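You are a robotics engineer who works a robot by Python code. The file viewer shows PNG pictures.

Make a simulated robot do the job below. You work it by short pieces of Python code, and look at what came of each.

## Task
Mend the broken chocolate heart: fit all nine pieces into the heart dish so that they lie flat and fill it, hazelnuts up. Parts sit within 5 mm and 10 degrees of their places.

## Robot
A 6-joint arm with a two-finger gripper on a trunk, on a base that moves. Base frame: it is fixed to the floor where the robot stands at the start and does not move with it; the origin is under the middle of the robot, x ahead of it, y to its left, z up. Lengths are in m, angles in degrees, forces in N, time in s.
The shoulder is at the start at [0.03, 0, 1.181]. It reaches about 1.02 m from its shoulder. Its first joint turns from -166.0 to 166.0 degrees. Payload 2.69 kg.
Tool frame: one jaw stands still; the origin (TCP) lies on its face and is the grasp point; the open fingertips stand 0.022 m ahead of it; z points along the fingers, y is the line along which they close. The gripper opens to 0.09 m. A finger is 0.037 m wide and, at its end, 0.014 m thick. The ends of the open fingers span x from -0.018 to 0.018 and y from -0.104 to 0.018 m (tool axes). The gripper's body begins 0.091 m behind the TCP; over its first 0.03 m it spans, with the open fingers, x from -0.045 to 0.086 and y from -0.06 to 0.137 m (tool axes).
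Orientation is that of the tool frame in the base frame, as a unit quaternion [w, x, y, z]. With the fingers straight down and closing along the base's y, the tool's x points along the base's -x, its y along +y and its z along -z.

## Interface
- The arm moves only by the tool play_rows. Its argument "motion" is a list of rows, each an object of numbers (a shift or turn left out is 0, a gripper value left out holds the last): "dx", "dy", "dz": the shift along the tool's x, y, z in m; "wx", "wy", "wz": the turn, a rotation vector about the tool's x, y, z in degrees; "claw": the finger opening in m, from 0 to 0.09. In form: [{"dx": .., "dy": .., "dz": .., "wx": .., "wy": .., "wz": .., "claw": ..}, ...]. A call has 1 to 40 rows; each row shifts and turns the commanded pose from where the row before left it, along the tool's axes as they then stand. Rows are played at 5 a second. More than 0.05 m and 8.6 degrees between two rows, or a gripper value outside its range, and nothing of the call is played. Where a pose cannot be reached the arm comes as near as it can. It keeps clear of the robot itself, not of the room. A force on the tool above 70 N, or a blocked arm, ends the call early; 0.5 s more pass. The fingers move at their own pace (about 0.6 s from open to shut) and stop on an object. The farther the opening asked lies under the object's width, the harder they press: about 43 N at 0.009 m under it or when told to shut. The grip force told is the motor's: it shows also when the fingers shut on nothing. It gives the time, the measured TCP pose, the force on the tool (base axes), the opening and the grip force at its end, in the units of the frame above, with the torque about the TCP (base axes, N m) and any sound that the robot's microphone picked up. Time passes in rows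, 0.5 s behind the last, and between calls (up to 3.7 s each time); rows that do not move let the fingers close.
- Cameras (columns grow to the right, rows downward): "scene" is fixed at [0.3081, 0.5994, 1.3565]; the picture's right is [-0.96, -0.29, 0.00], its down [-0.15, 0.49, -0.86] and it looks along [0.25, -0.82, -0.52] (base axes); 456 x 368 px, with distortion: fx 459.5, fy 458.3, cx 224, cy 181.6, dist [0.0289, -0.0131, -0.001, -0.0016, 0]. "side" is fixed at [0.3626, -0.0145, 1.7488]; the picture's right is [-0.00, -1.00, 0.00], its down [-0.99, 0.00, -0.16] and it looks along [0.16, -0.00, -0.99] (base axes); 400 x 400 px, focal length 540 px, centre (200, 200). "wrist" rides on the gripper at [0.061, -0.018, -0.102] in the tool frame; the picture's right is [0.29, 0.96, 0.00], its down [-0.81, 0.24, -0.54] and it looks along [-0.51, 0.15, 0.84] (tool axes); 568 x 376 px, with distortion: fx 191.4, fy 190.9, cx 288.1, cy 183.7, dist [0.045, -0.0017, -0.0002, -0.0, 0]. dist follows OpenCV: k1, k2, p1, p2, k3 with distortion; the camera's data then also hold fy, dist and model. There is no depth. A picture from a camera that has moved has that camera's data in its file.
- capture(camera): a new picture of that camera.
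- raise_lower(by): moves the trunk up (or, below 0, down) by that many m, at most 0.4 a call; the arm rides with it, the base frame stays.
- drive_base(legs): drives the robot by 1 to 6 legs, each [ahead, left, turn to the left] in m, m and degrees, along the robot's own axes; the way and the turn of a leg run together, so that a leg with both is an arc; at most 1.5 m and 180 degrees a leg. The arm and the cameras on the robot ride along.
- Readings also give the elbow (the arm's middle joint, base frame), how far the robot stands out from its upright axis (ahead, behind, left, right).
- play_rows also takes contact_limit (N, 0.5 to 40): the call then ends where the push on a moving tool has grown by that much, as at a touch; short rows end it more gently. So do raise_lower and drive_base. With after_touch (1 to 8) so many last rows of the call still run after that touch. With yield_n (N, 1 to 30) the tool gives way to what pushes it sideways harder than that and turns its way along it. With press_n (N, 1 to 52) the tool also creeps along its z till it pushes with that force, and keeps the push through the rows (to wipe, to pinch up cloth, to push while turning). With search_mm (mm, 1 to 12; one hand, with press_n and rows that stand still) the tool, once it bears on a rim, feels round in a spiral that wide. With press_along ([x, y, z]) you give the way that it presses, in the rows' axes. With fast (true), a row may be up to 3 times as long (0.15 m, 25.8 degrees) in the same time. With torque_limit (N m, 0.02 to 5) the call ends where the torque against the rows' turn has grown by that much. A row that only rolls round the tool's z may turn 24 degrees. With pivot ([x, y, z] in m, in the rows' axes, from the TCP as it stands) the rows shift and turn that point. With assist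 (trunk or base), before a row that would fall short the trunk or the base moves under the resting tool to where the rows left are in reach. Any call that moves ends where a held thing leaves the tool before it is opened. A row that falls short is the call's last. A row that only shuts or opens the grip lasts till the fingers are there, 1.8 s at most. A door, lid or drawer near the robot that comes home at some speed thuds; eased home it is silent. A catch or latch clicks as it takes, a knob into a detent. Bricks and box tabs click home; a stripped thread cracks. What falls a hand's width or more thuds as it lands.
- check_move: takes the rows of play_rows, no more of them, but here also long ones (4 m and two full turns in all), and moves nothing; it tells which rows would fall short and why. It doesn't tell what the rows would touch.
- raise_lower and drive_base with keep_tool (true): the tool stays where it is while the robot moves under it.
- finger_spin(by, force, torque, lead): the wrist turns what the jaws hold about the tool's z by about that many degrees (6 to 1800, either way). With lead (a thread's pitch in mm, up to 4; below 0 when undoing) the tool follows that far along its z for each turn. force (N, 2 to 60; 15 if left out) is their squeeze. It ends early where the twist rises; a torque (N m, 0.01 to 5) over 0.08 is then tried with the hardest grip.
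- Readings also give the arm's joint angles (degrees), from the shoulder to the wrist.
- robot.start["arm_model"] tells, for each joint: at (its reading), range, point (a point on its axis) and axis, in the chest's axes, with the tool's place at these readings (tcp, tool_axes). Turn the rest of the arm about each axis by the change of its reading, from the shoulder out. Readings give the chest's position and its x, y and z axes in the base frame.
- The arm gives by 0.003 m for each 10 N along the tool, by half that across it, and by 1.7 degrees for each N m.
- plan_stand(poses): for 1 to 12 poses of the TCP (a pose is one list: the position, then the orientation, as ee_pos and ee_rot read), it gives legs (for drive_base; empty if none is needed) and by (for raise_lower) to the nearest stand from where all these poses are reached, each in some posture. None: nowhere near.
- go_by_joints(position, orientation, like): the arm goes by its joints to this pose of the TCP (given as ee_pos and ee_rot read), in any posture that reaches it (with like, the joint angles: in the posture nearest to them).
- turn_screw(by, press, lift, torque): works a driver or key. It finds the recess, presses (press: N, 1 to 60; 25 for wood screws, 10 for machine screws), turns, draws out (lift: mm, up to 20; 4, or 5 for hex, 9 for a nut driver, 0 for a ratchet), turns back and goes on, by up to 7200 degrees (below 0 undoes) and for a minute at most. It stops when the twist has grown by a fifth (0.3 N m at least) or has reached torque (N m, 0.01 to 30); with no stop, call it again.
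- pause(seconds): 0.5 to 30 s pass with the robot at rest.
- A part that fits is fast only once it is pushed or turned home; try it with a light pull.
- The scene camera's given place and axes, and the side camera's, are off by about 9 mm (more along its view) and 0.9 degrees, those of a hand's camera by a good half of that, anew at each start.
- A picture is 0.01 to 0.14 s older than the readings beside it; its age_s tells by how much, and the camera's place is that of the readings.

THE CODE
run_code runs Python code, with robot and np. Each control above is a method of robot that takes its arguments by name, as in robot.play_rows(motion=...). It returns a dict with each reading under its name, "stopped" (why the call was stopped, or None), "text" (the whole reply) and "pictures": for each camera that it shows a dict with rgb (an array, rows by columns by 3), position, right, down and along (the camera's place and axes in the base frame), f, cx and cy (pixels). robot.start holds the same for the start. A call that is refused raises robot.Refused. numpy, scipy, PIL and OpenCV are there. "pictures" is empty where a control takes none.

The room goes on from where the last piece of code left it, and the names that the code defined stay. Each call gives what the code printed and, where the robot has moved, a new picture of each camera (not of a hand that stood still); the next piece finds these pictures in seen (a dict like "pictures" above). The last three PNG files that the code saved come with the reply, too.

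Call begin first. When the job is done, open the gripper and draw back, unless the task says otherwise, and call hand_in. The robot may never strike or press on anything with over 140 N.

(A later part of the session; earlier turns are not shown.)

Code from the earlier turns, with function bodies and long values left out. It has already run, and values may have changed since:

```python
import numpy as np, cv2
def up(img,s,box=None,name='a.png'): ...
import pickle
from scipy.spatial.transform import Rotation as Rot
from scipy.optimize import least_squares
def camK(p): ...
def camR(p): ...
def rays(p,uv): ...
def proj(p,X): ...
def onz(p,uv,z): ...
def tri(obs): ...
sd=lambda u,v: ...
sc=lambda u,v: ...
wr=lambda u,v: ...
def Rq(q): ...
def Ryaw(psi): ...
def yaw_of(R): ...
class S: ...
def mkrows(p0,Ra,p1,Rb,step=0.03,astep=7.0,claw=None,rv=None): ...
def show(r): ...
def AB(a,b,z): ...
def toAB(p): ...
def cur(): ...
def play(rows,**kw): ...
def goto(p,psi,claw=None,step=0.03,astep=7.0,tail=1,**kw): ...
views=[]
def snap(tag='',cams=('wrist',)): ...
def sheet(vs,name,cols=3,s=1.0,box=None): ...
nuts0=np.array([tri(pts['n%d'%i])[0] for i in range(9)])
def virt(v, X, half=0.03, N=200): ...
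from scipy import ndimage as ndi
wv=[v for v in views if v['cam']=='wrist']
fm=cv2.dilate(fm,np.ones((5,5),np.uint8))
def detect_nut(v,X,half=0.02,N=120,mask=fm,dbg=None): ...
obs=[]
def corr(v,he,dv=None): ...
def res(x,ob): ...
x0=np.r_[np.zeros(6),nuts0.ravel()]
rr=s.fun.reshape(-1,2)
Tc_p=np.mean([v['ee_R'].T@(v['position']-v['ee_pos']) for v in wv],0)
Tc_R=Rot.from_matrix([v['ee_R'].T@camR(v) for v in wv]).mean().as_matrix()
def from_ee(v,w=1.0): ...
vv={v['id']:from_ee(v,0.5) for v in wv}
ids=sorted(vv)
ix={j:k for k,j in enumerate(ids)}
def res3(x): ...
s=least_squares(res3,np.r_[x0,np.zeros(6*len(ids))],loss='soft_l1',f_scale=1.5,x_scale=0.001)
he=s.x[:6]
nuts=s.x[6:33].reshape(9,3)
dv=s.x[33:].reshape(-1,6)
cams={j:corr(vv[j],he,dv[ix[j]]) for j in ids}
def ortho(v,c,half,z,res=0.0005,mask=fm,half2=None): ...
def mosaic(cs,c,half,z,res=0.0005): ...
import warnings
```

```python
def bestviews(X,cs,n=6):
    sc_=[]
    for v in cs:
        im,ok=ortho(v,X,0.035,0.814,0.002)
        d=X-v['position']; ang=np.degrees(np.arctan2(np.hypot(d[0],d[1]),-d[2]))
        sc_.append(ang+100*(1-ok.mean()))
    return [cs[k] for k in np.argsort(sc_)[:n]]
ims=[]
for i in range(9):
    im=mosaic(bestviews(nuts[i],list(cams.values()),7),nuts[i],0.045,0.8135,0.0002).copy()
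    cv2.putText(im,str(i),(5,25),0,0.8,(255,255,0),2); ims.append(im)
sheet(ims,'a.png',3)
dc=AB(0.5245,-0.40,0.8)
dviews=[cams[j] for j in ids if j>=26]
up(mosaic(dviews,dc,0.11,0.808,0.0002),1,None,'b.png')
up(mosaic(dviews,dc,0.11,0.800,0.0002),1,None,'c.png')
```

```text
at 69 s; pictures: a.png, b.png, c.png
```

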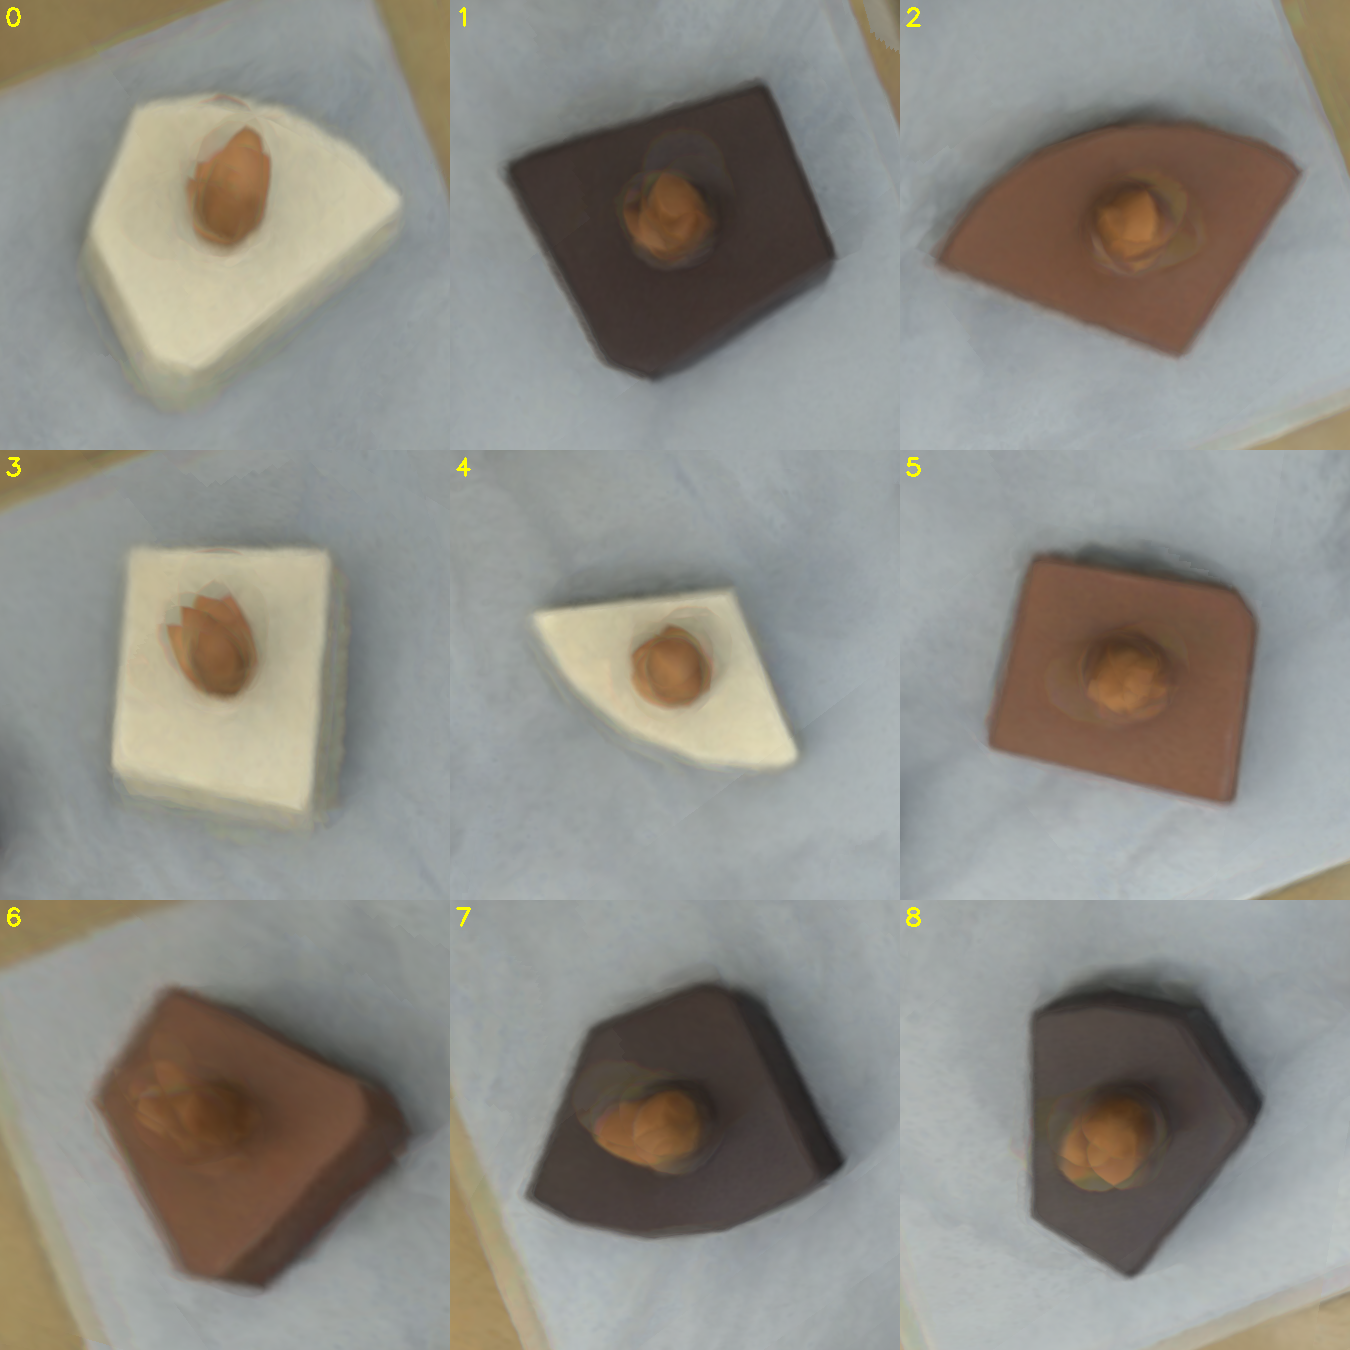

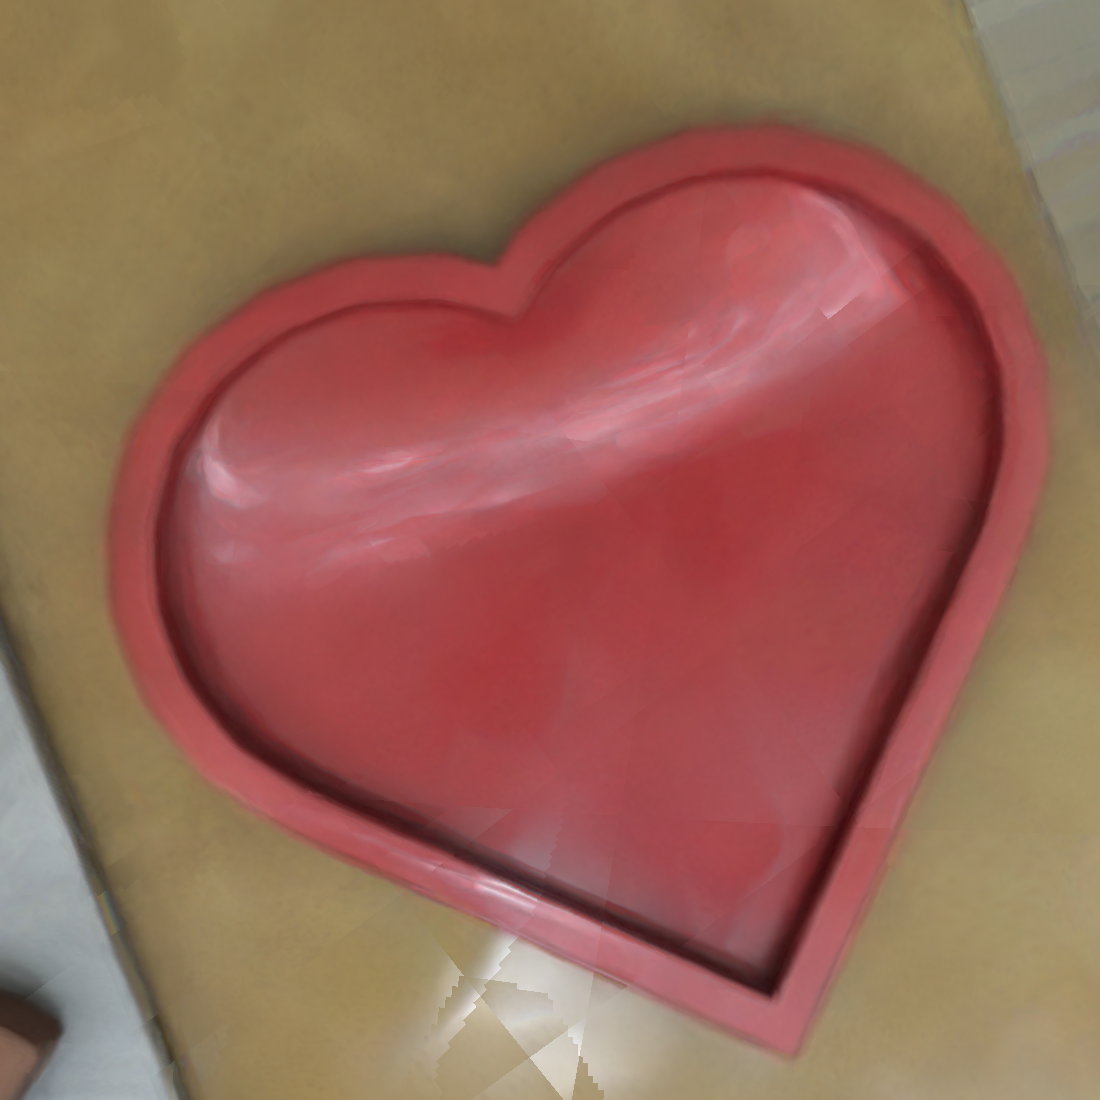

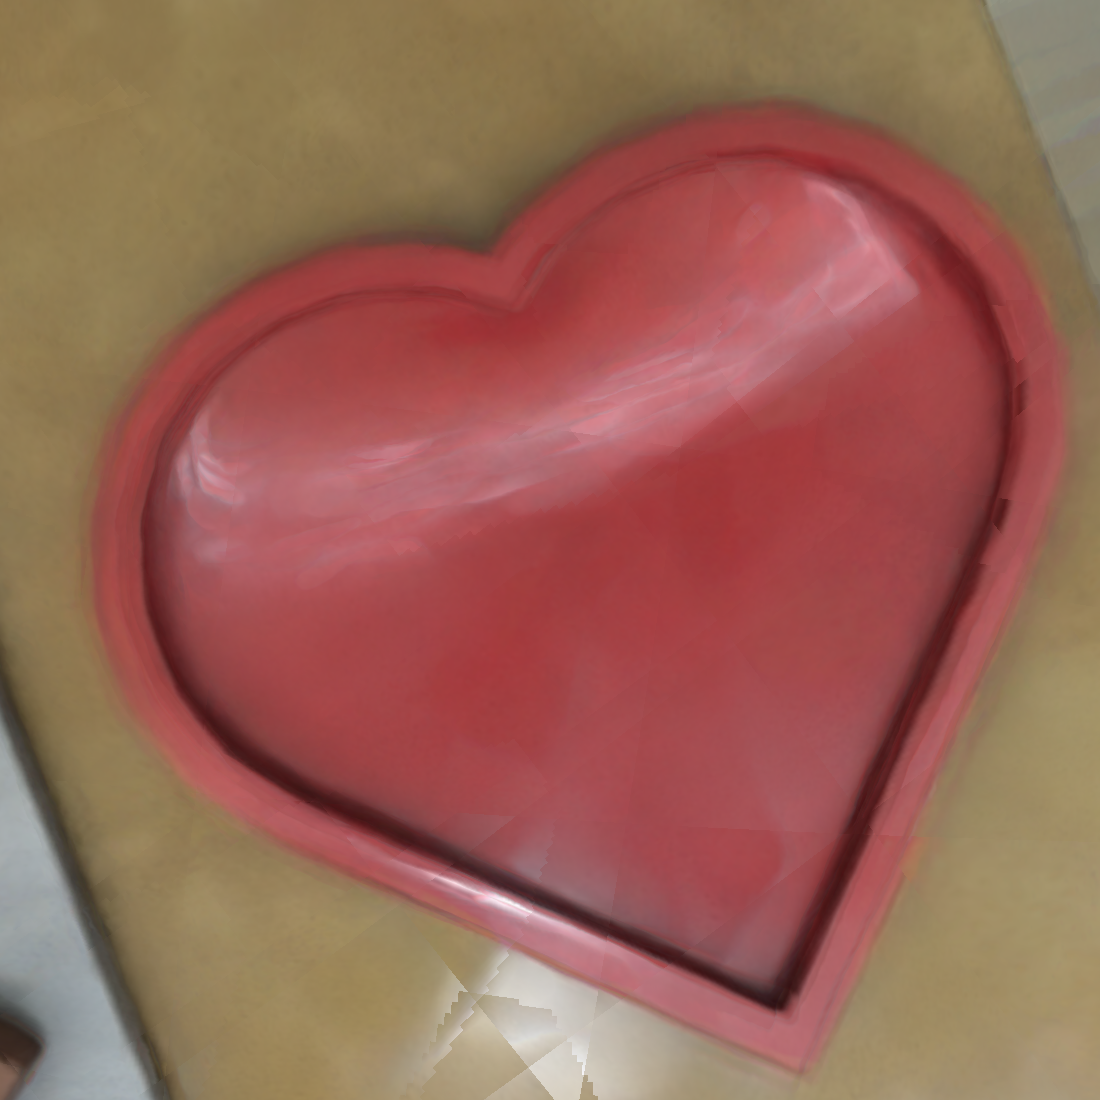

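```python
tr={0:[(403,200),(352,150),(300,115),(248,98),(190,96),(135,106),(90,232),(152,362),(190,372)],
1:[(315,82),(57,167),(155,360),(205,378),(385,257)],
2:[(35,260),(80,195),(140,148),(210,125),(290,125),(365,145),(402,172),(283,357)],
3:[(130,98),(112,320),(305,358),(330,100)],
4:[(82,162),(120,225),(180,278),(255,312),(330,318),(350,305),(285,139)],
5:[(133,105),(88,297),(335,353),(357,175),(338,142)],
6:[(170,85),(95,200),(182,372),(228,378),(365,225),(360,182)],
7:[(260,83),(140,128),(77,297),(135,325),(200,338),(275,330),(362,290),(290,100)],
8:[(132,115),(131,315),(232,378),(345,222),(282,118),(205,107)]}
def area(p): return 0.5*np.sum(p[:,0]*np.roll(p[:,1],-1)-p[:,1]*np.roll(p[:,0],-1))
def px2w(L,c,N,res):
    L=np.array(L,float); p=np.c_[c[0]-(L[:,1]-(N-1)/2)*res,c[1]-(L[:,0]-(N-1)/2)*res]
    return p if area(p)>0 else p[::-1]
def w2px(p,c,N,res,Ny=None):
    p=np.atleast_2d(p); return np.c_[(c[1]-p[:,1])/res+(N-1)/2,(c[0]-p[:,0])/res+((Ny or N)-1)/2]
poly={i:px2w(tr[i],nuts[i],450,0.0002) for i in range(9)}
poly['slate']=px2w([(712,27),(37,290),(303,963),(976,699)],(0.575,0.07),1000,0.0004)
poly['dout']=px2w([(795,1059),(1033,510),(1048,440),(1045,365),(1020,290),(965,212),(880,150),(780,122),(690,128),(600,165),(540,208),(497,263),(430,253),(350,256),(270,285),(190,345),(130,425),(108,520),(110,610),(145,705),(210,780),(270,820)],dc,1100,0.0002)
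poly['din']=px2w([(774,998),(985,530),(1003,450),(1000,375),(978,305),(930,238),(860,190),(780,168),(700,174),(620,205),(560,252),(517,318),(440,298),(360,302),(285,328),(220,378),(172,450),(154,530),(158,610),(188,690),(240,750),(290,782)],dc,1100,0.0002)
poly['table']=np.array([(0.8822,-0.2153),(0.685,0.3044),(0.297,0.1632),(0.5042,-0.3701)])
print([round(area(poly[i])*1e6) for i in range(9)],sum(area(poly[i]) for i in range(9))*1e6,area(poly['din'])*1e6,area(poly['table']))
Z=dict(slate=0.803,top=0.8135,table=0.797,rim=0.808)
def sample_img(im,uv):
    uv=uv.astype(np.float32)
    return np.stack([ndi.map_coordinates(im[...,k],[uv[...,1],uv[...,0]],order=1,mode='nearest') for k in range(3)],-1)
def prep(v):
    if 'sm' not in v: v['sm']=cv2.GaussianBlur(v['rgb'].astype(np.float32),(0,0),0.6)
    return v['sm']
def edge_search(v,X,T,Nout,rng=3.0,mask=fm,minstr=5.0,pol=None):
    # X 3D points, T 3D tangents, Nout outward 3D normal; returns ok, uv measured, normal, strength
    c=(X-v['position'])@camR(v)
    uv=proj(v,X); t=proj(v,X+T*0.0005)-uv; t/=np.linalg.norm(t,axis=1)[:,None]+1e-12
    n=np.c_[t[:,1],-t[:,0]]; sg=np.sign(((proj(v,X+Nout*0.0005)-uv)*n).sum(1)); n*=sg[:,None]
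    H,W=v['rgb'].shape[:2]; m=rng+2
    ok=(c[:,2]>0.02)&(np.hypot(c[:,0],c[:,1])<2.2*c[:,2])&(uv[:,0]>m)&(uv[:,0]<W-1-m)&(uv[:,1]>m)&(uv[:,1]<H-1-m)
    ss=np.arange(-rng-0.75,rng+0.76,0.25)
    Pp=uv[:,None,:]+ss[None,:,None]*n[:,None,:]
    Pp=np.nan_to_num(np.clip(Pp,-10,2000))
    if mask is not None:
        ok&=~(mask[np.clip(Pp[...,1].round().astype(int),0,H-1),np.clip(Pp[...,0].round().astype(int),0,W-1)]>0).any(1)
    im=prep(v)
    prof=(sample_img(im,Pp)+sample_img(im,Pp+t[:,None,:]*0.8)+sample_img(im,Pp-t[:,None,:]*0.8))/3
    g=(prof[:,4:]-prof[:,:-4]); sg_=ss[2:-2]
    gm=np.linalg.norm(g,axis=2)/np.sqrt(3) if pol is None else g@np.array(pol,float)
    k=gm[:,1:-1].argmax(1)+1; I=np.arange(len(k))
    a,b,c_=gm[I,k-1],gm[I,k],gm[I,k+1]
    ok&=(b>=a)&(b>=c_)&(b>minstr)
    # centroid refinement around the peak
    wgt=np.clip(gm-0.6*b[:,None],0,None)*(np.abs(sg_[None,:]-sg_[k][:,None])<=1.26)
    off=(wgt*sg_[None,:]).sum(1)/(wgt.sum(1)+1e-9)
    return ok,uv+off[:,None]*n,n,b
def poly_samples(p,sp,margin):
    E=[];Sx=[]
    for e in range(len(p)):
        L=np.linalg.norm(p[(e+1)%len(p)]-p[e]); mg=min(margin,L*0.3)
        n=max(1,int((L-2*mg)/sp)+1)
        s=(np.linspace(mg,L-mg,n) if n>1 else np.array([L/2]))/L
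        E+=[e]*n; Sx+=list(s)
    return np.array(E),np.array(Sx)
def seg_dist(C,X,Q):
    d=X-C; t=np.clip(((Q-C)*d).sum(-1)/(d*d).sum(-1),0,1); return np.linalg.norm(C+t[...,None]*d-Q,axis=-1)
def measure(v,key,p,ztop,zbot,rng,nutsl,mask=fm):
    sp=0.003 if isinstance(key,int) else (0.005 if key[0]=='d' else 0.012)
    E,Sx=poly_samples(p,sp,0.002)
    A=p[E];B=p[(E+1)%len(p)]; xy=A+(B-A)*Sx[:,None]; T=(B-A)/np.linalg.norm(B-A,axis=1)[:,None]; No=np.c_[T[:,1],-T[:,0]]
    facing=((v['position'][:2]-xy)*No).sum(1)/(v['position'][2]-ztop)
    lvl=np.where(facing>0,0,1)
    keep=np.ones(len(E),bool); pol=None
    if key in('slate','table'): keep=facing<-0.02
    if key=='din': lvl[:]=1; pol=[0.6,0.2,0.2]; keep=facing<-0.1
    if key=='dout': pol=[-0.5,0.9,-0.1]
    if isinstance(key,int):
        pol={0:[-.6,-.45,0.05],3:[-.6,-.45,0.05],4:[-.6,-.45,0.05],2:[0,.45,.55],5:[0,.45,.55],6:[0,.45,.55]}.get(key,[.33,.33,.33])
    X=np.c_[xy,np.where(lvl==1,ztop,zbot)]
    for Q in nutsl:
        for dz in(-0.003,0.004): keep&=seg_dist(v['position'],X,Q+np.array([0,0,dz]))>0.0105
    d=X-v['position']; keep&=np.hypot(d[:,0],d[:,1])<1.5*(-d[:,2])
    ok,uv,n,b=edge_search(v,X,np.c_[T,0*Sx],np.c_[No,0*Sx],rng,mask,4.0,pol)
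    ok&=keep
    return dict(E=E[ok],S=Sx[ok],lvl=lvl[ok],uv=uv[ok],n=n[ok],b=b[ok],facing=facing[ok])
keys=list(range(9))+['slate','dout','din','table']
def zkeys(k): return ('top','slate') if isinstance(k,int) else {'slate':('slate','table'),'dout':('rim','table'),'din':('rim','table'),'table':('table','table')}[k]
def run_ba(rng,iters=4):
    global he,dv,poly,Z,cams,nuts,MM
    zk=['slate','top','table','rim']
    offs={};o=0
    for k in keys: offs[k]=o;o+=len(poly[k])
    V0=np.vstack([poly[k] for k in keys]); nV=o
    MM={}
    for j in ids:
        L=[]
        for k in keys:
            zt,zb=zkeys(k); m=measure(cams[j],k,poly[k],Z[zt],Z[zb],rng*(2 if k=='table' and rng>2.5 else 1),nuts)
            n=len(poly[k]); w=np.where(m['lvl']==1,1/0.25,1/0.4) if isinstance(k,int) else np.full(len(m['E']),1/0.3 if k!='table' else 1/0.6)
            L.append(np.c_[offs[k]+m['E'],offs[k]+(m['E']+1)%n,m['S'],np.where(m['lvl']==1,zk.index(zt),zk.index(zb)),m['uv'],m['n'],w,np.full(len(w),keys.index(k))])
        MM[j]=np.vstack(L)
    nP=6+6*len(ids)+4+2*nV
    x=np.r_[he,dv.ravel(),[Z[k] for k in zk],V0.ravel()]
    iz=6+6*len(ids); iv=iz+4
    for it in range(iters):
        Hh=np.zeros((nP,nP)); g=np.zeros(nP); allr=[]
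        V=x[iv:].reshape(-1,2); zz=x[iz:iv]
        for j in ids:
            M=MM[j]
            if len(M)==0: continue
            a=M[:,0].astype(int);b=M[:,1].astype(int);s_=M[:,2];zi=M[:,3].astype(int)
            X=np.c_[V[a]*(1-s_[:,None])+V[b]*s_[:,None],zz[zi]]
            sl=slice(6+6*ix[j],12+6*ix[j])
            f=lambda h,d,X:((proj(corr(vv[j],h,d),X)-M[:,4:6])*M[:,6:8]).sum(1)
            r=f(x[:6],x[sl],X); J=np.zeros((len(r),nP)); I=np.arange(len(r)); e=1e-6
            for q in range(6):
                dd=np.zeros(6);dd[q]=e
                J[:,q]=(f(x[:6]+dd,x[sl],X)-r)/e; J[:,sl.start+q]=(f(x[:6],x[sl]+dd,X)-r)/e
            for q in range(3):
                dd=np.zeros(3);dd[q]=e; gq=(f(x[:6],x[sl],X+dd)-r)/e
                if q<2: J[I,iv+2*a+q]+=gq*(1-s_); J[I,iv+2*b+q]+=gq*s_
                else: J[I,iz+zi]+=gq
            w=M[:,8]**2/(1+(r*M[:,8]/1.5)**2)*0.3
            Hh+=J.T@(J*w[:,None]); g+=J.T@(w*r); allr.append(np.c_[r,M[:,9]])
        pr=np.zeros(nP); x_pr=np.zeros(nP)
        pr[:3]=1/0.003**2; pr[3:6]=1/0.02**2; pr[6:iz]=np.tile([1/0.0005**2]*3+[1/np.radians(0.12)**2]*3,len(ids))
        pr[iv:]=1/0.001**2; x_pr[iv:]=V0.ravel(); pr[-8:]=1/0.01**2
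        Hh+=np.diag(pr); g+=pr*(x-x_pr)
        x=x-np.linalg.solve(Hh+1e-3*np.eye(nP),g)
    he=x[:6]; dv=x[6:iz].reshape(-1,6); Z=dict(zip(zk,x[iz:iv])); V=x[iv:].reshape(-1,2)
    for k in keys: poly[k]=V[offs[k]:offs[k]+len(poly[k])].copy()
    cams={j:corr(vv[j],he,dv[ix[j]]) for j in ids}
    allr=np.vstack(allr)
    print('he',he[:3],np.degrees(he[3:]),{k:round(float(z),4) for k,z in Z.items()},'n',len(allr),'mad',[round(float(np.median(np.abs(allr[allr[:,1]==q,0]))),2) for q in range(len(keys))],dv.std(0))
for rng in (4,3,2,2): run_ba(rng)
```

```text
[2126, 2297, 2076, 1904, 1178, 1948, 1855, 1951, 1648] 16982.979999999967 18778.859999999986 0.23157509999999998
he [-0.001  -0.0023 -0.0019] [-0.0284  0.1885 -0.1264] {'slate': 0.8035, 'top': 0.8146, 'table': 0.7968, 'rim': 0.81} n 9004 mad [0.24, 0.13, 0.19, 0.21, 0.19, 0.2, 0.14, 0.14, 0.17, 0.14, 0.17, 0.15, 0.51] [0.0004 0.0005 0.0005 0.0015 0.0008 0.0014]
he [-0.001  -0.0023 -0.0019] [-0.0258  0.1862 -0.128 ] {'slate': 0.8037, 'top': 0.8147, 'table': 0.7967, 'rim': 0.8105} n 9142 mad [0.21, 0.13, 0.18, 0.2, 0.19, 0.2, 0.15, 0.12, 0.16, 0.15, 0.16, 0.14, 0.38] [0.0004 0.0004 0.0005 0.0014 0.0008 0.0013]
he [-0.001  -0.0024 -0.0019] [-0.024   0.1844 -0.1307] {'slate': 0.8037, 'top': 0.8147, 'table': 0.7965, 'rim': 0.8106} n 9112 mad [0.19, 0.14, 0.18, 0.19, 0.18, 0.19, 0.15, 0.13, 0.16, 0.15, 0.16, 0.13, 0.36] [0.0004 0.0004 0.0005 0.0014 0.0008 0.0013]
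he [-0.001  -0.0024 -0.0018] [-0.0213  0.1841 -0.1303] {'slate': 0.8038, 'top': 0.8148, 'table': 0.7966, 'rim': 0.8107} n 9105 mad [0.19, 0.14, 0.18, 0.17, 0.18, 0.18, 0.15, 0.13, 0.15, 0.15, 0.16, 0.13, 0.36] [0.0004 0.0004 0.0005 0.0013 0.0008 0.0013]
at 69 s; pictures: none, as the robot has not moved
```

```python
def drawpoly(im,p,c,res,col=(0,255,0),th=1,dots=True):
    q=w2px(p,c,im.shape[1],res,im.shape[0])
    cv2.polylines(im,[np.round(q*16).astype(np.int32)],True,col,th,cv2.LINE_AA,4)
    if dots:
        for u in q: cv2.circle(im,(int(round(u[0])),int(round(u[1]))),2,(255,0,0),-1)
ims=[]
for i in range(9):
    im=mosaic(bestviews(nuts[i],list(cams.values()),7),nuts[i],0.045,Z['top'],0.0002).copy()
    drawpoly(im,poly[i],nuts[i],0.0002)
    cv2.putText(im,str(i),(5,25),0,0.8,(255,255,0),2); ims.append(im)
    p=poly[i]; d=np.roll(p,-1,0)-p; an=np.degrees(np.arctan2(d[:,1],d[:,0]))
    print(i,round(area(p)*1e6),'len',np.round(np.linalg.norm(d,axis=1)*1e3,1),'ang',np.round(180-(an-np.roll(an,1))%360,0))
sheet(ims,'a.png',3)
dviews=[cams[j] for j in ids if j>=26]
im=mosaic(dviews,dc,0.11,Z['rim'],0.0002); drawpoly(im,poly['din'],dc,0.0002); drawpoly(im,poly['dout'],dc,0.0002); up(im,1,None,'b.png')
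print(sum(area(poly[i]) for i in range(9))*1e6,area(poly['din'])*1e6, poly['table'],poly['slate'])
```

```text
0 2060 len [14.4 13.8  8.4  9.6 13.2 26.3 27.7  8.8 53.3] ang [ 85. 162. 165. 175. 164. 119. 132. 136. 122.]
1 2338 len [54.6 45.1  9.8 43.9 37.9] ang [ 95.  79. 138. 126. 101.]
2 2112 len [44.4  9.7 14.9 16.5 15.2 15.1 15.8 53.6] ang [102.  92. 162. 162. 161. 163. 161.  77.]
3 1850 len [42.8 39.9 51.  39.5] ang [95. 97. 83. 86.]
4 1125 len [15.3 15.1 15.4 16.1  3.7 35.4 40.3] ang [ 65. 162. 163. 162. 148.  96. 105.]
5 2003 len [40.1 50.2 38.   7.9 40.9] ang [ 94.  90.  84. 137. 134.]
6 1872 len [27.4 39.4  7.  44.2  7.8 43.8] ang [ 97. 119. 130. 122. 127. 126.]
7 2021 len [25.6 36.7 10.4 15.4 16.5 21.5 41.   6.1] ang [124. 132.  99. 162. 162. 160.  90. 151.]
8 1760 len [41.2 23.6 39.5 26.3 17.3 13.9] ang [ 99. 123.  96. 109. 132. 161.]
17140.77722511784 18338.25372005164 [[ 0.8882 -0.2206]
 [ 0.6879  0.2995]
 [ 0.3026  0.1511]
 [ 0.5041 -0.368 ]] [[ 0.7637 -0.0142]
 [ 0.6581  0.254 ]
 [ 0.3891  0.1485]
 [ 0.4955 -0.12  ]]
at 69 s; pictures: a.png, b.png
```

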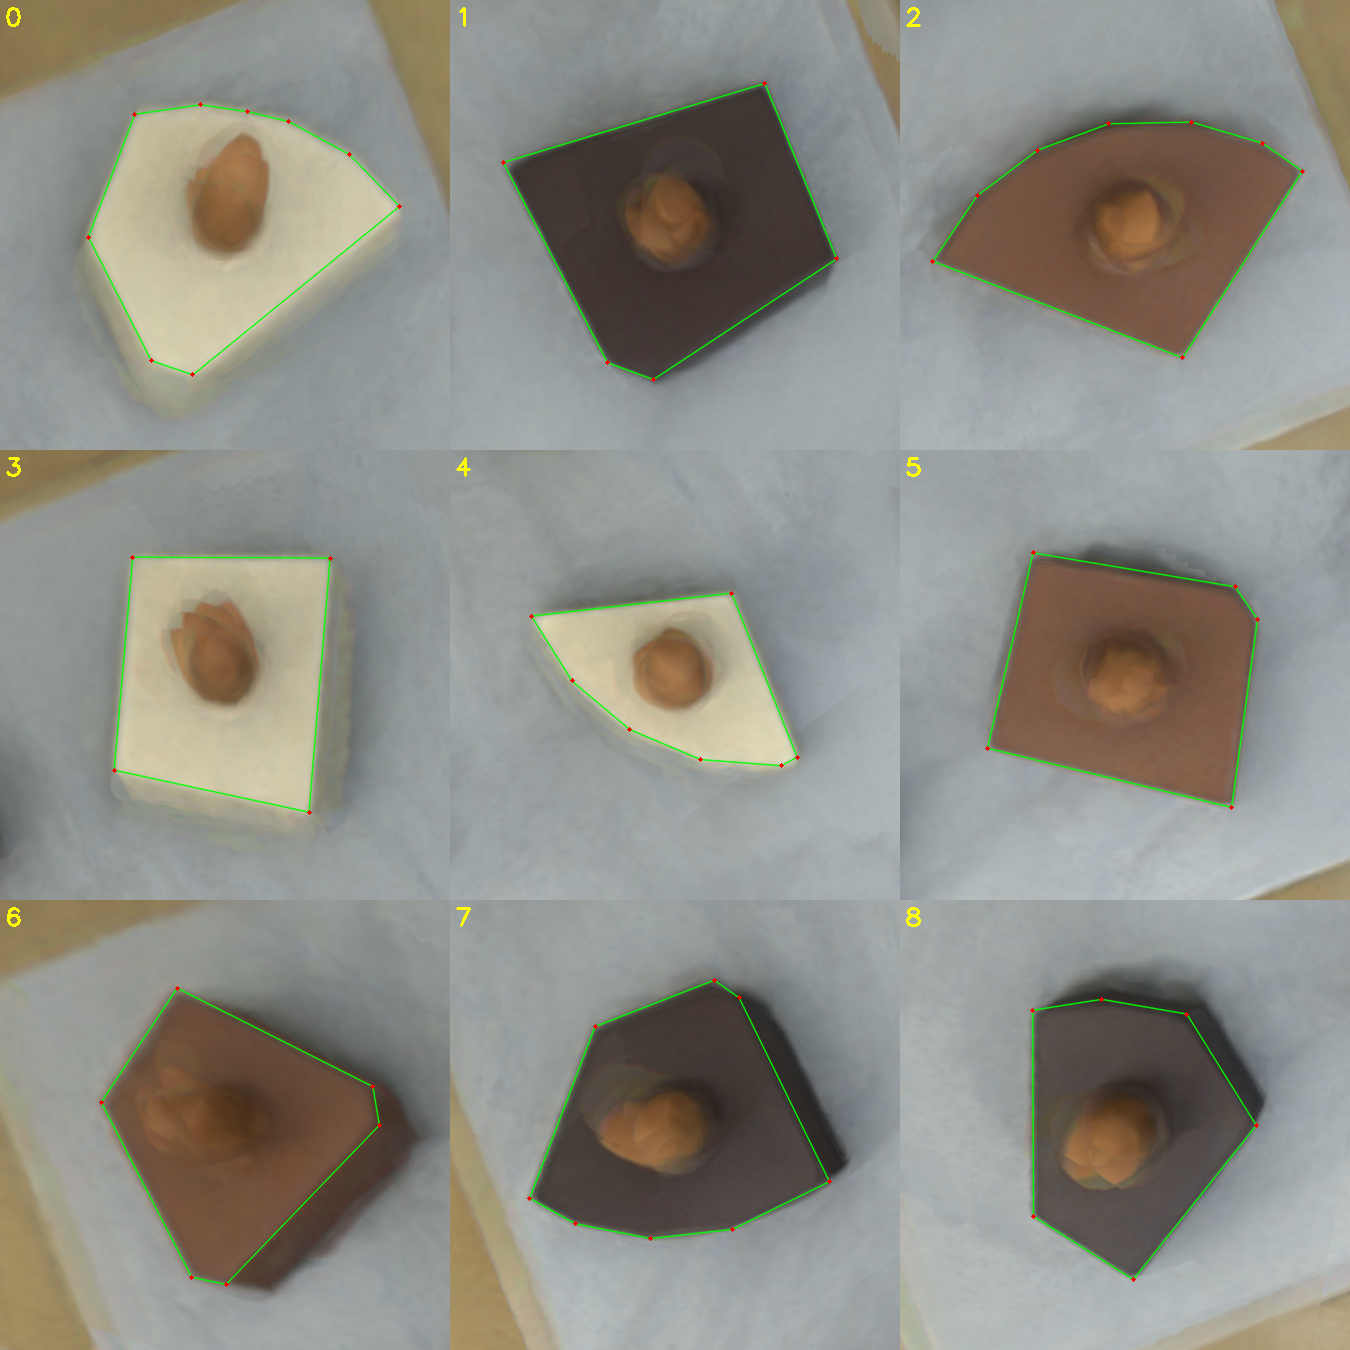

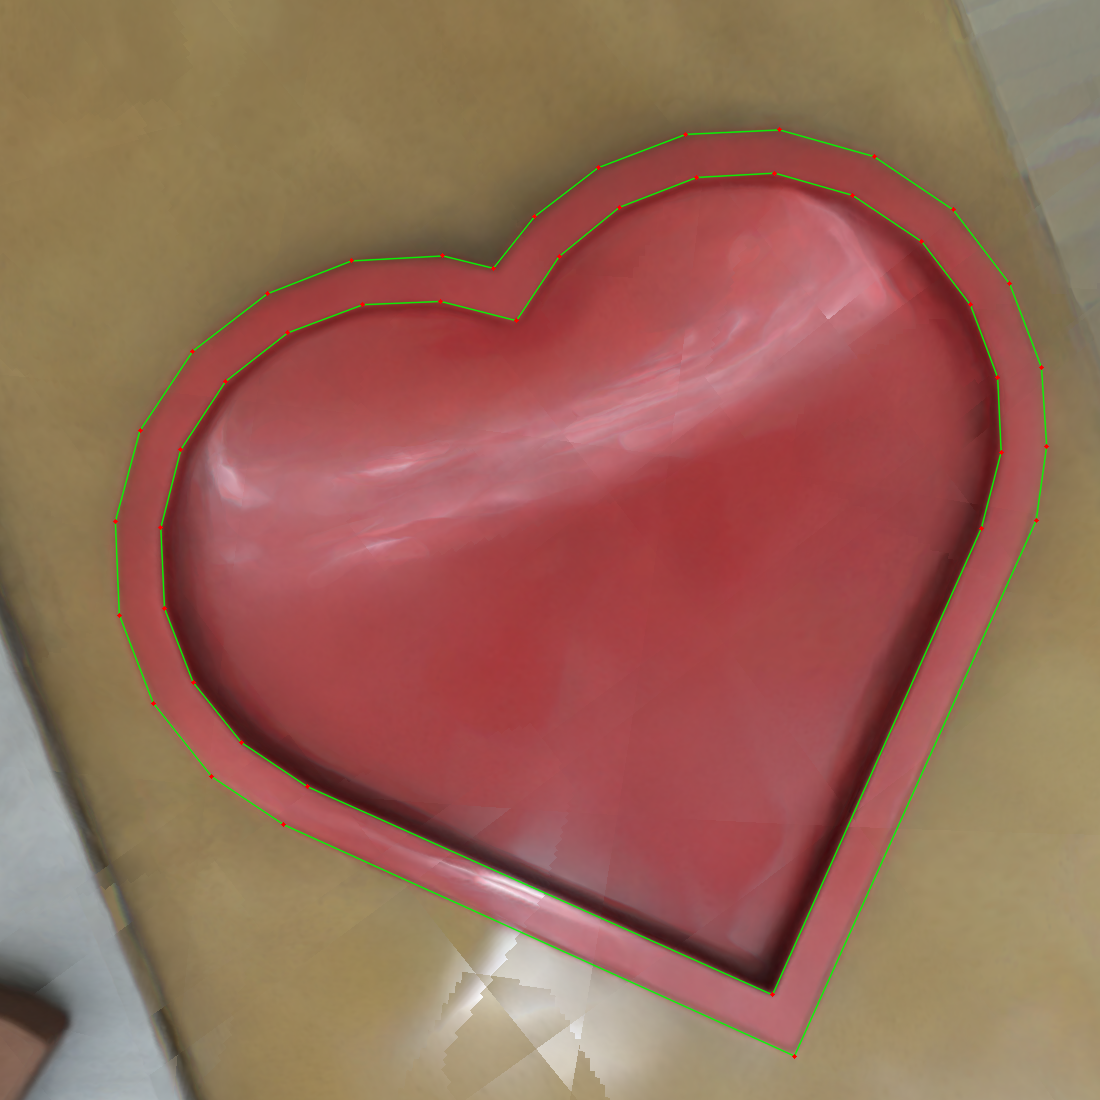

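```python
def R2(a): a=np.radians(a); return np.array([[np.cos(a),-np.sin(a)],[np.sin(a),np.cos(a)]])
def centroid(p):
    q=np.roll(p,-1,0); cr=p[:,0]*q[:,1]-q[:,0]*p[:,1]; return ((p+q)*cr[:,None]).sum(0)/(3*cr.sum())
# refit nuts with the refined cameras
for i in range(9):
    ob=[(cams[o[0]],o[2]) for o in obs if o[1]==i]
    s=least_squares(lambda X:np.concatenate([proj(c,X)[0]-uv for c,uv in ob]),nuts[i],loss='soft_l1',f_scale=0.3,x_scale=0.001)
    print(i,s.x,'centroid',centroid(poly[i]),'diff mm',(s.x[:2]-centroid(poly[i]))*1e3,np.std(s.fun).round(2)); nuts[i]=s.x
cen={i:centroid(poly[i]) for i in range(9)}
loc={i:poly[i]-cen[i] for i in range(9)}
din=poly['din']; d=np.roll(din,-1,0)-din; print(np.round(np.linalg.norm(d,axis=1)*1e3,1))
def kabsch(A,B):
    a=A.mean(0);b=B.mean(0);H=(A-a).T@(B-b); th=np.degrees(np.arctan2(H[0,1]-H[1,0],H[0,0]+H[1,1]))
    return np.r_[b-R2(th)@a,th]
def place(i,q): return loc[i]@R2(q[2]).T+q[:2]
L=np.linalg.norm(d,axis=1); tipk=[k for k in range(len(din)) if L[k]>0.08 and L[k-1]>0.08][0]
ring=np.roll(din,-tipk,0); cum=np.r_[0,np.cumsum(np.linalg.norm(np.roll(ring,-1,0)-ring,axis=1))]
def onring(s):
    s=np.array(s)%cum[-1]; r=np.vstack([ring,ring[:1]]); return np.c_[np.interp(s,cum,r[:,0]),np.interp(s,cum,r[:,1])]
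bnd={5:[0,1,2],1:[0,1],2:[1,2,3,4,5,6,7],0:[0,1,2,3,4,5],8:[4,5,0],4:[0,1,2,3,4,5],7:[2,3,4,5,6],3:[2,3]}
tot=sum(np.linalg.norm(np.diff(loc[i][b],axis=0),axis=1).sum() for i,b in bnd.items()); print(tot,cum[-1])
gap=(cum[-1]-tot)/8; s0=-0.0405; Q={}
for i in [5,1,2,0,8,4,7,3]:
    b=loc[i][bnd[i]]; ss=s0+np.r_[0,np.cumsum(np.linalg.norm(np.diff(b,axis=0),axis=1))]
    Q[i]=kabsch(b,onring(ss)); s0=ss[-1]+gap
def sdf(p,X):
    A=p;B=np.roll(p,-1,0);D=B-A
    t=np.clip(((X[:,None]-A)*D).sum(-1)/(D*D).sum(-1),0,1); dist=np.linalg.norm(A+t[...,None]*D-X[:,None],axis=-1).min(1)
    y=X[:,1:2];x=X[:,0:1]
    ins=(((A[:,1]>y)!=(B[:,1]>y))&(x<A[:,0]+(y-A[:,1])*D[:,0]/(D[:,1]+1e-15))).sum(1)%2==1
    return np.where(ins,-dist,dist)
def dense(p,sp=0.002):
    E,Sx=poly_samples(p,sp,0.0005); return p[E]+(p[(E+1)%len(p)]-p[E])*Sx[:,None]
dl={i:dense(loc[i]) for i in range(9)}
def gaps(Q,i,others=None,dinp=None):
    X=dl[i]@R2(Q[i][2]).T+Q[i][:2]
    G=[-sdf(din if dinp is None else dinp,X)]+[sdf(place(k,Q[k]),X) for k in (Q if others is None else others) if k!=i]
    return np.min(G,0)
best=None
c6=centroid(din)
for a in range(0,360,10):
    def f(q):
        Q[6]=q; return gaps(Q,6)-0.001
    s=least_squares(f,np.r_[c6,a],x_scale=[.001,.001,1])
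    if best is None or s.cost<best.cost: best=s
Q[6]=best.x
def fall(x):
    q={i:x[3*i:3*i+3] for i in range(9)}
    return np.concatenate([gaps(q,i) for i in range(9)])*1e3-x[27]
s=least_squares(fall,np.r_[np.concatenate([Q[i] for i in range(9)]),1.0],x_scale=[.001,.001,1]*9+[1],loss='soft_l1',f_scale=0.5)
Q={i:s.x[3*i:3*i+3].copy() for i in range(9)}; print('gap',s.x[27],s.fun.std())
for i in range(9): g=gaps(Q,i)*1e3; print(i,Q[i],'ab',toAB(Q[i]),'from',toAB(cen[i]),'gap min/med/max',g.min().round(2),np.median(g).round(2),g.max().round(2))
im=mosaic(dviews,dc,0.11,Z['rim'],0.0002); drawpoly(im,din,dc,0.0002,(255,255,0))
for i in range(9):
    drawpoly(im,place(i,Q[i]),dc,0.0002,dots=False); u=w2px(Q[i][:2],dc,1100,0.0002)[0]; cv2.putText(im,str(i),(int(u[0]),int(u[1])),0,1,(255,255,255),2)
up(im,1,None,'a.png')
```

```text
0 [0.6993 0.0143 0.8212] centroid [0.6994 0.0144] diff mm [-0.1415 -0.1491] 0.17
1 [ 0.6118 -0.0202  0.8213] centroid [ 0.6116 -0.0204] diff mm [0.1377 0.1687] 0.22
2 [ 0.5245 -0.0546  0.8207] centroid [ 0.5242 -0.0548] diff mm [0.2687 0.2411] 0.59
3 [0.6567 0.1065 0.8212] centroid [0.6567 0.1064] diff mm [0.0481 0.0783] 0.22
4 [0.5771 0.0674 0.8213] centroid [0.577  0.0673] diff mm [0.0993 0.1164] 0.21
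5 [0.4902 0.0333 0.8198] centroid [0.4898 0.0327] diff mm [0.387  0.6436] 0.26
6 [0.6258 0.1874 0.8173] centroid [0.6252 0.1863] diff mm [0.6561 1.0415] 0.25
7 [0.5401 0.157  0.8209] centroid [0.5403 0.1565] diff mm [-0.1594  0.4774] 0.39
8 [0.456  0.1089 0.8211] centroid [0.4562 0.1086] diff mm [-0.1626  0.2905] 0.43
[102.3  15.7  14.9  15.5  16.   16.7  16.2  15.6  16.6  15.6  15.4  15.6  15.6  16.1  15.7  16.3  16.2  16.2  15.8  15.5  15.7 102. ]
0.5034334223125216 0.5211041842686202
gap 1.1512278622442214 0.16240130815026463
0 [ 0.677  -0.2104 49.9157] ab [ 0.5582 -0.4371] from [ 0.659  -0.2349] gap min/med/max 1.0 1.21 1.54
1 [   0.6238   -0.2427 -130.1998] ab [ 0.4969 -0.4484] from [ 0.5645 -0.2363] gap min/med/max 0.71 1.13 1.42
2 [  0.6726  -0.2516 -69.6558] ab [ 0.5394 -0.4741] from [ 0.4706 -0.2374] gap min/med/max 0.75 1.2 1.51
3 [   0.5896   -0.1791 -109.2139] ab [ 0.4875 -0.3768] from [ 0.6517 -0.1337] gap min/med/max 1.08 1.23 1.38
4 [   0.6536   -0.1323 -100.1148] ab [ 0.5641 -0.3557] from [ 0.5633 -0.142 ] gap min/med/max 0.99 1.19 1.63
5 [ 0.5753 -0.2228 79.7227] ab [ 0.4587 -0.4126] from [ 0.4695 -0.1434] gap min/med/max 0.29 1.12 1.29
6 [  0.6273  -0.1979 290.0571] ab [ 0.5161 -0.4078] from [ 0.6506 -0.0478] gap min/med/max 0.33 1.14 1.37
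7 [  0.6142  -0.1392 -57.557 ] ab [ 0.5248 -0.3482] from [ 0.5607 -0.0455] gap min/med/max 0.28 1.1 1.3
8 [ 0.6561 -0.1674 -3.6118] ab [ 0.5539 -0.3895] from [ 0.465  -0.0605] gap min/med/max 0.38 1.1 1.4
at 69 s; pictures: a.png
```

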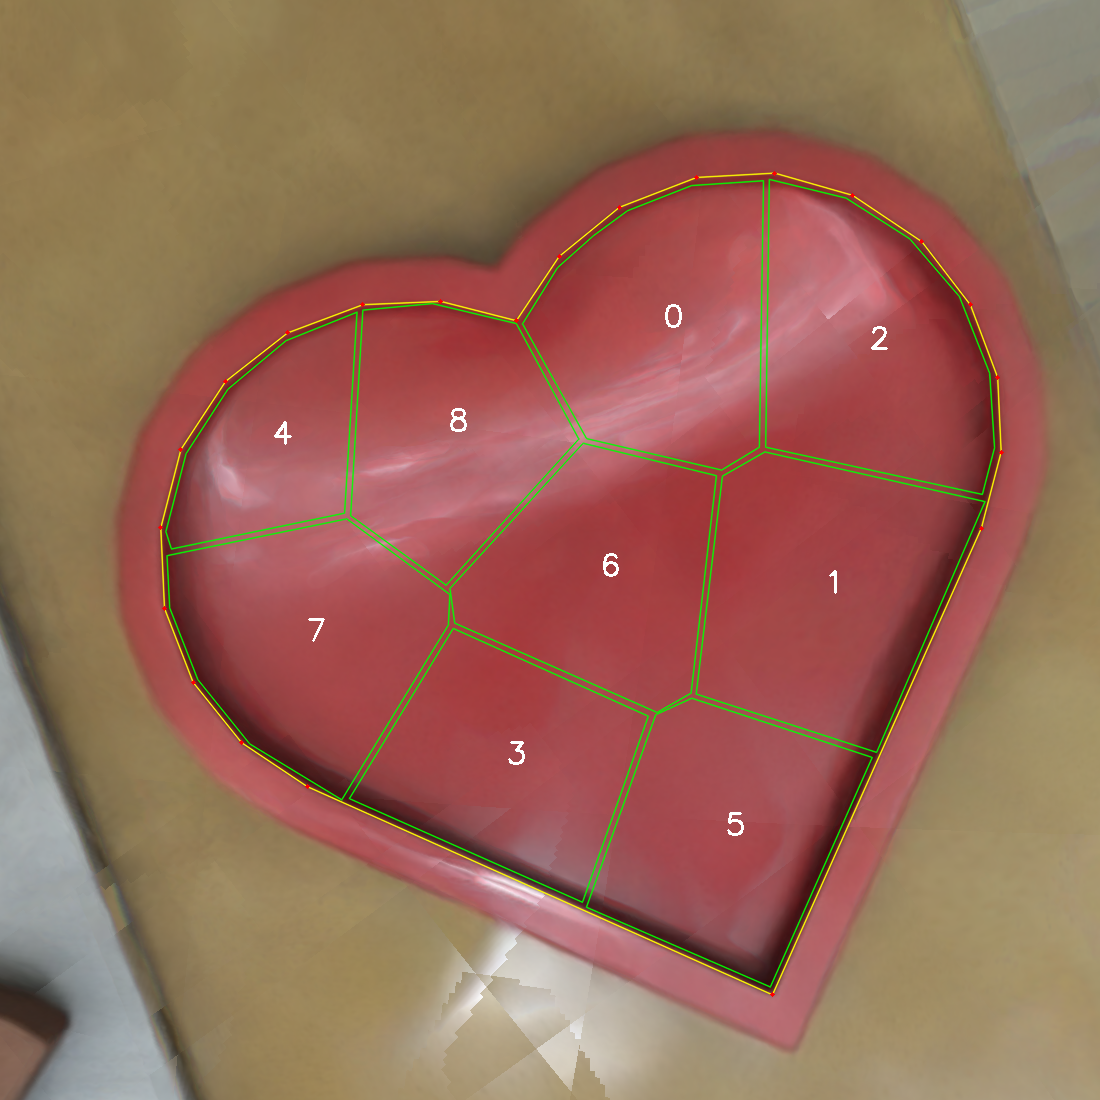

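```python
pickle.dump(dict(poly=poly,Q=Q,Z=Z,he=he,nuts=nuts,cen=cen,loc=loc),open('model.pkl','wb'))
r=goto(AB(0.515,-0.41,0.86),110.8,claw=0.026); show(r)
a1=snap('g',('wrist','scene'))
r=play([dict(claw=0.015),{},{}]); show(r)
a2=snap('g',('wrist','scene'))
sheet([a1[0],a2[0]],'a.png',1,2.5,(100,60,460,300))
sheet([a1[1],a2[1]],'b.png',2,7,(150,120,250,230))
def truecam(v): return corr(from_ee(v,0.5),he)
v=truecam(a2[0]); 
for t in [(0.018,0,0.022),(-0.018,0,0.022),(0,0,0),(0.018,-0.015,0.022),(-0.018,-0.015,0.022)]:
    print(t,(proj(v,v['ee_pos']+v['ee_R']@np.array(t))[0]-[100,60])*2.5)
```

```text
pos [ 0.6276 -0.2016  0.8583] yaw 110.52 zax [ 0.0005 -0.0028 -1.    ] F [-0.5, 0.2, 0.3] w 0.0263 g 0.0 J [18.5, 57.0, 0.0, 84.4, -0.4, 38.3, -128.7] stop None
pos [ 0.6278 -0.2018  0.8585] yaw 110.62 zax [ 0.0005 -0.0028 -1.    ] F [0.0, -0.5, 0.2] w 0.0155 g 0.1 J [18.5, 57.1, 0.0, 84.3, -0.4, 38.4, -128.8] stop None
(0.018, 0, 0.022) [491.7673 217.8507]
(-0.018, 0, 0.022) [455.699  321.4186]
(0, 0, 0) [473.0504 313.5665]
(0.018, -0.015, 0.022) [439.0763 202.5413]
(-0.018, -0.015, 0.022) [409.059  309.7632]
at 73 s; pictures: scene, wrist, side, a.png, b.png
```

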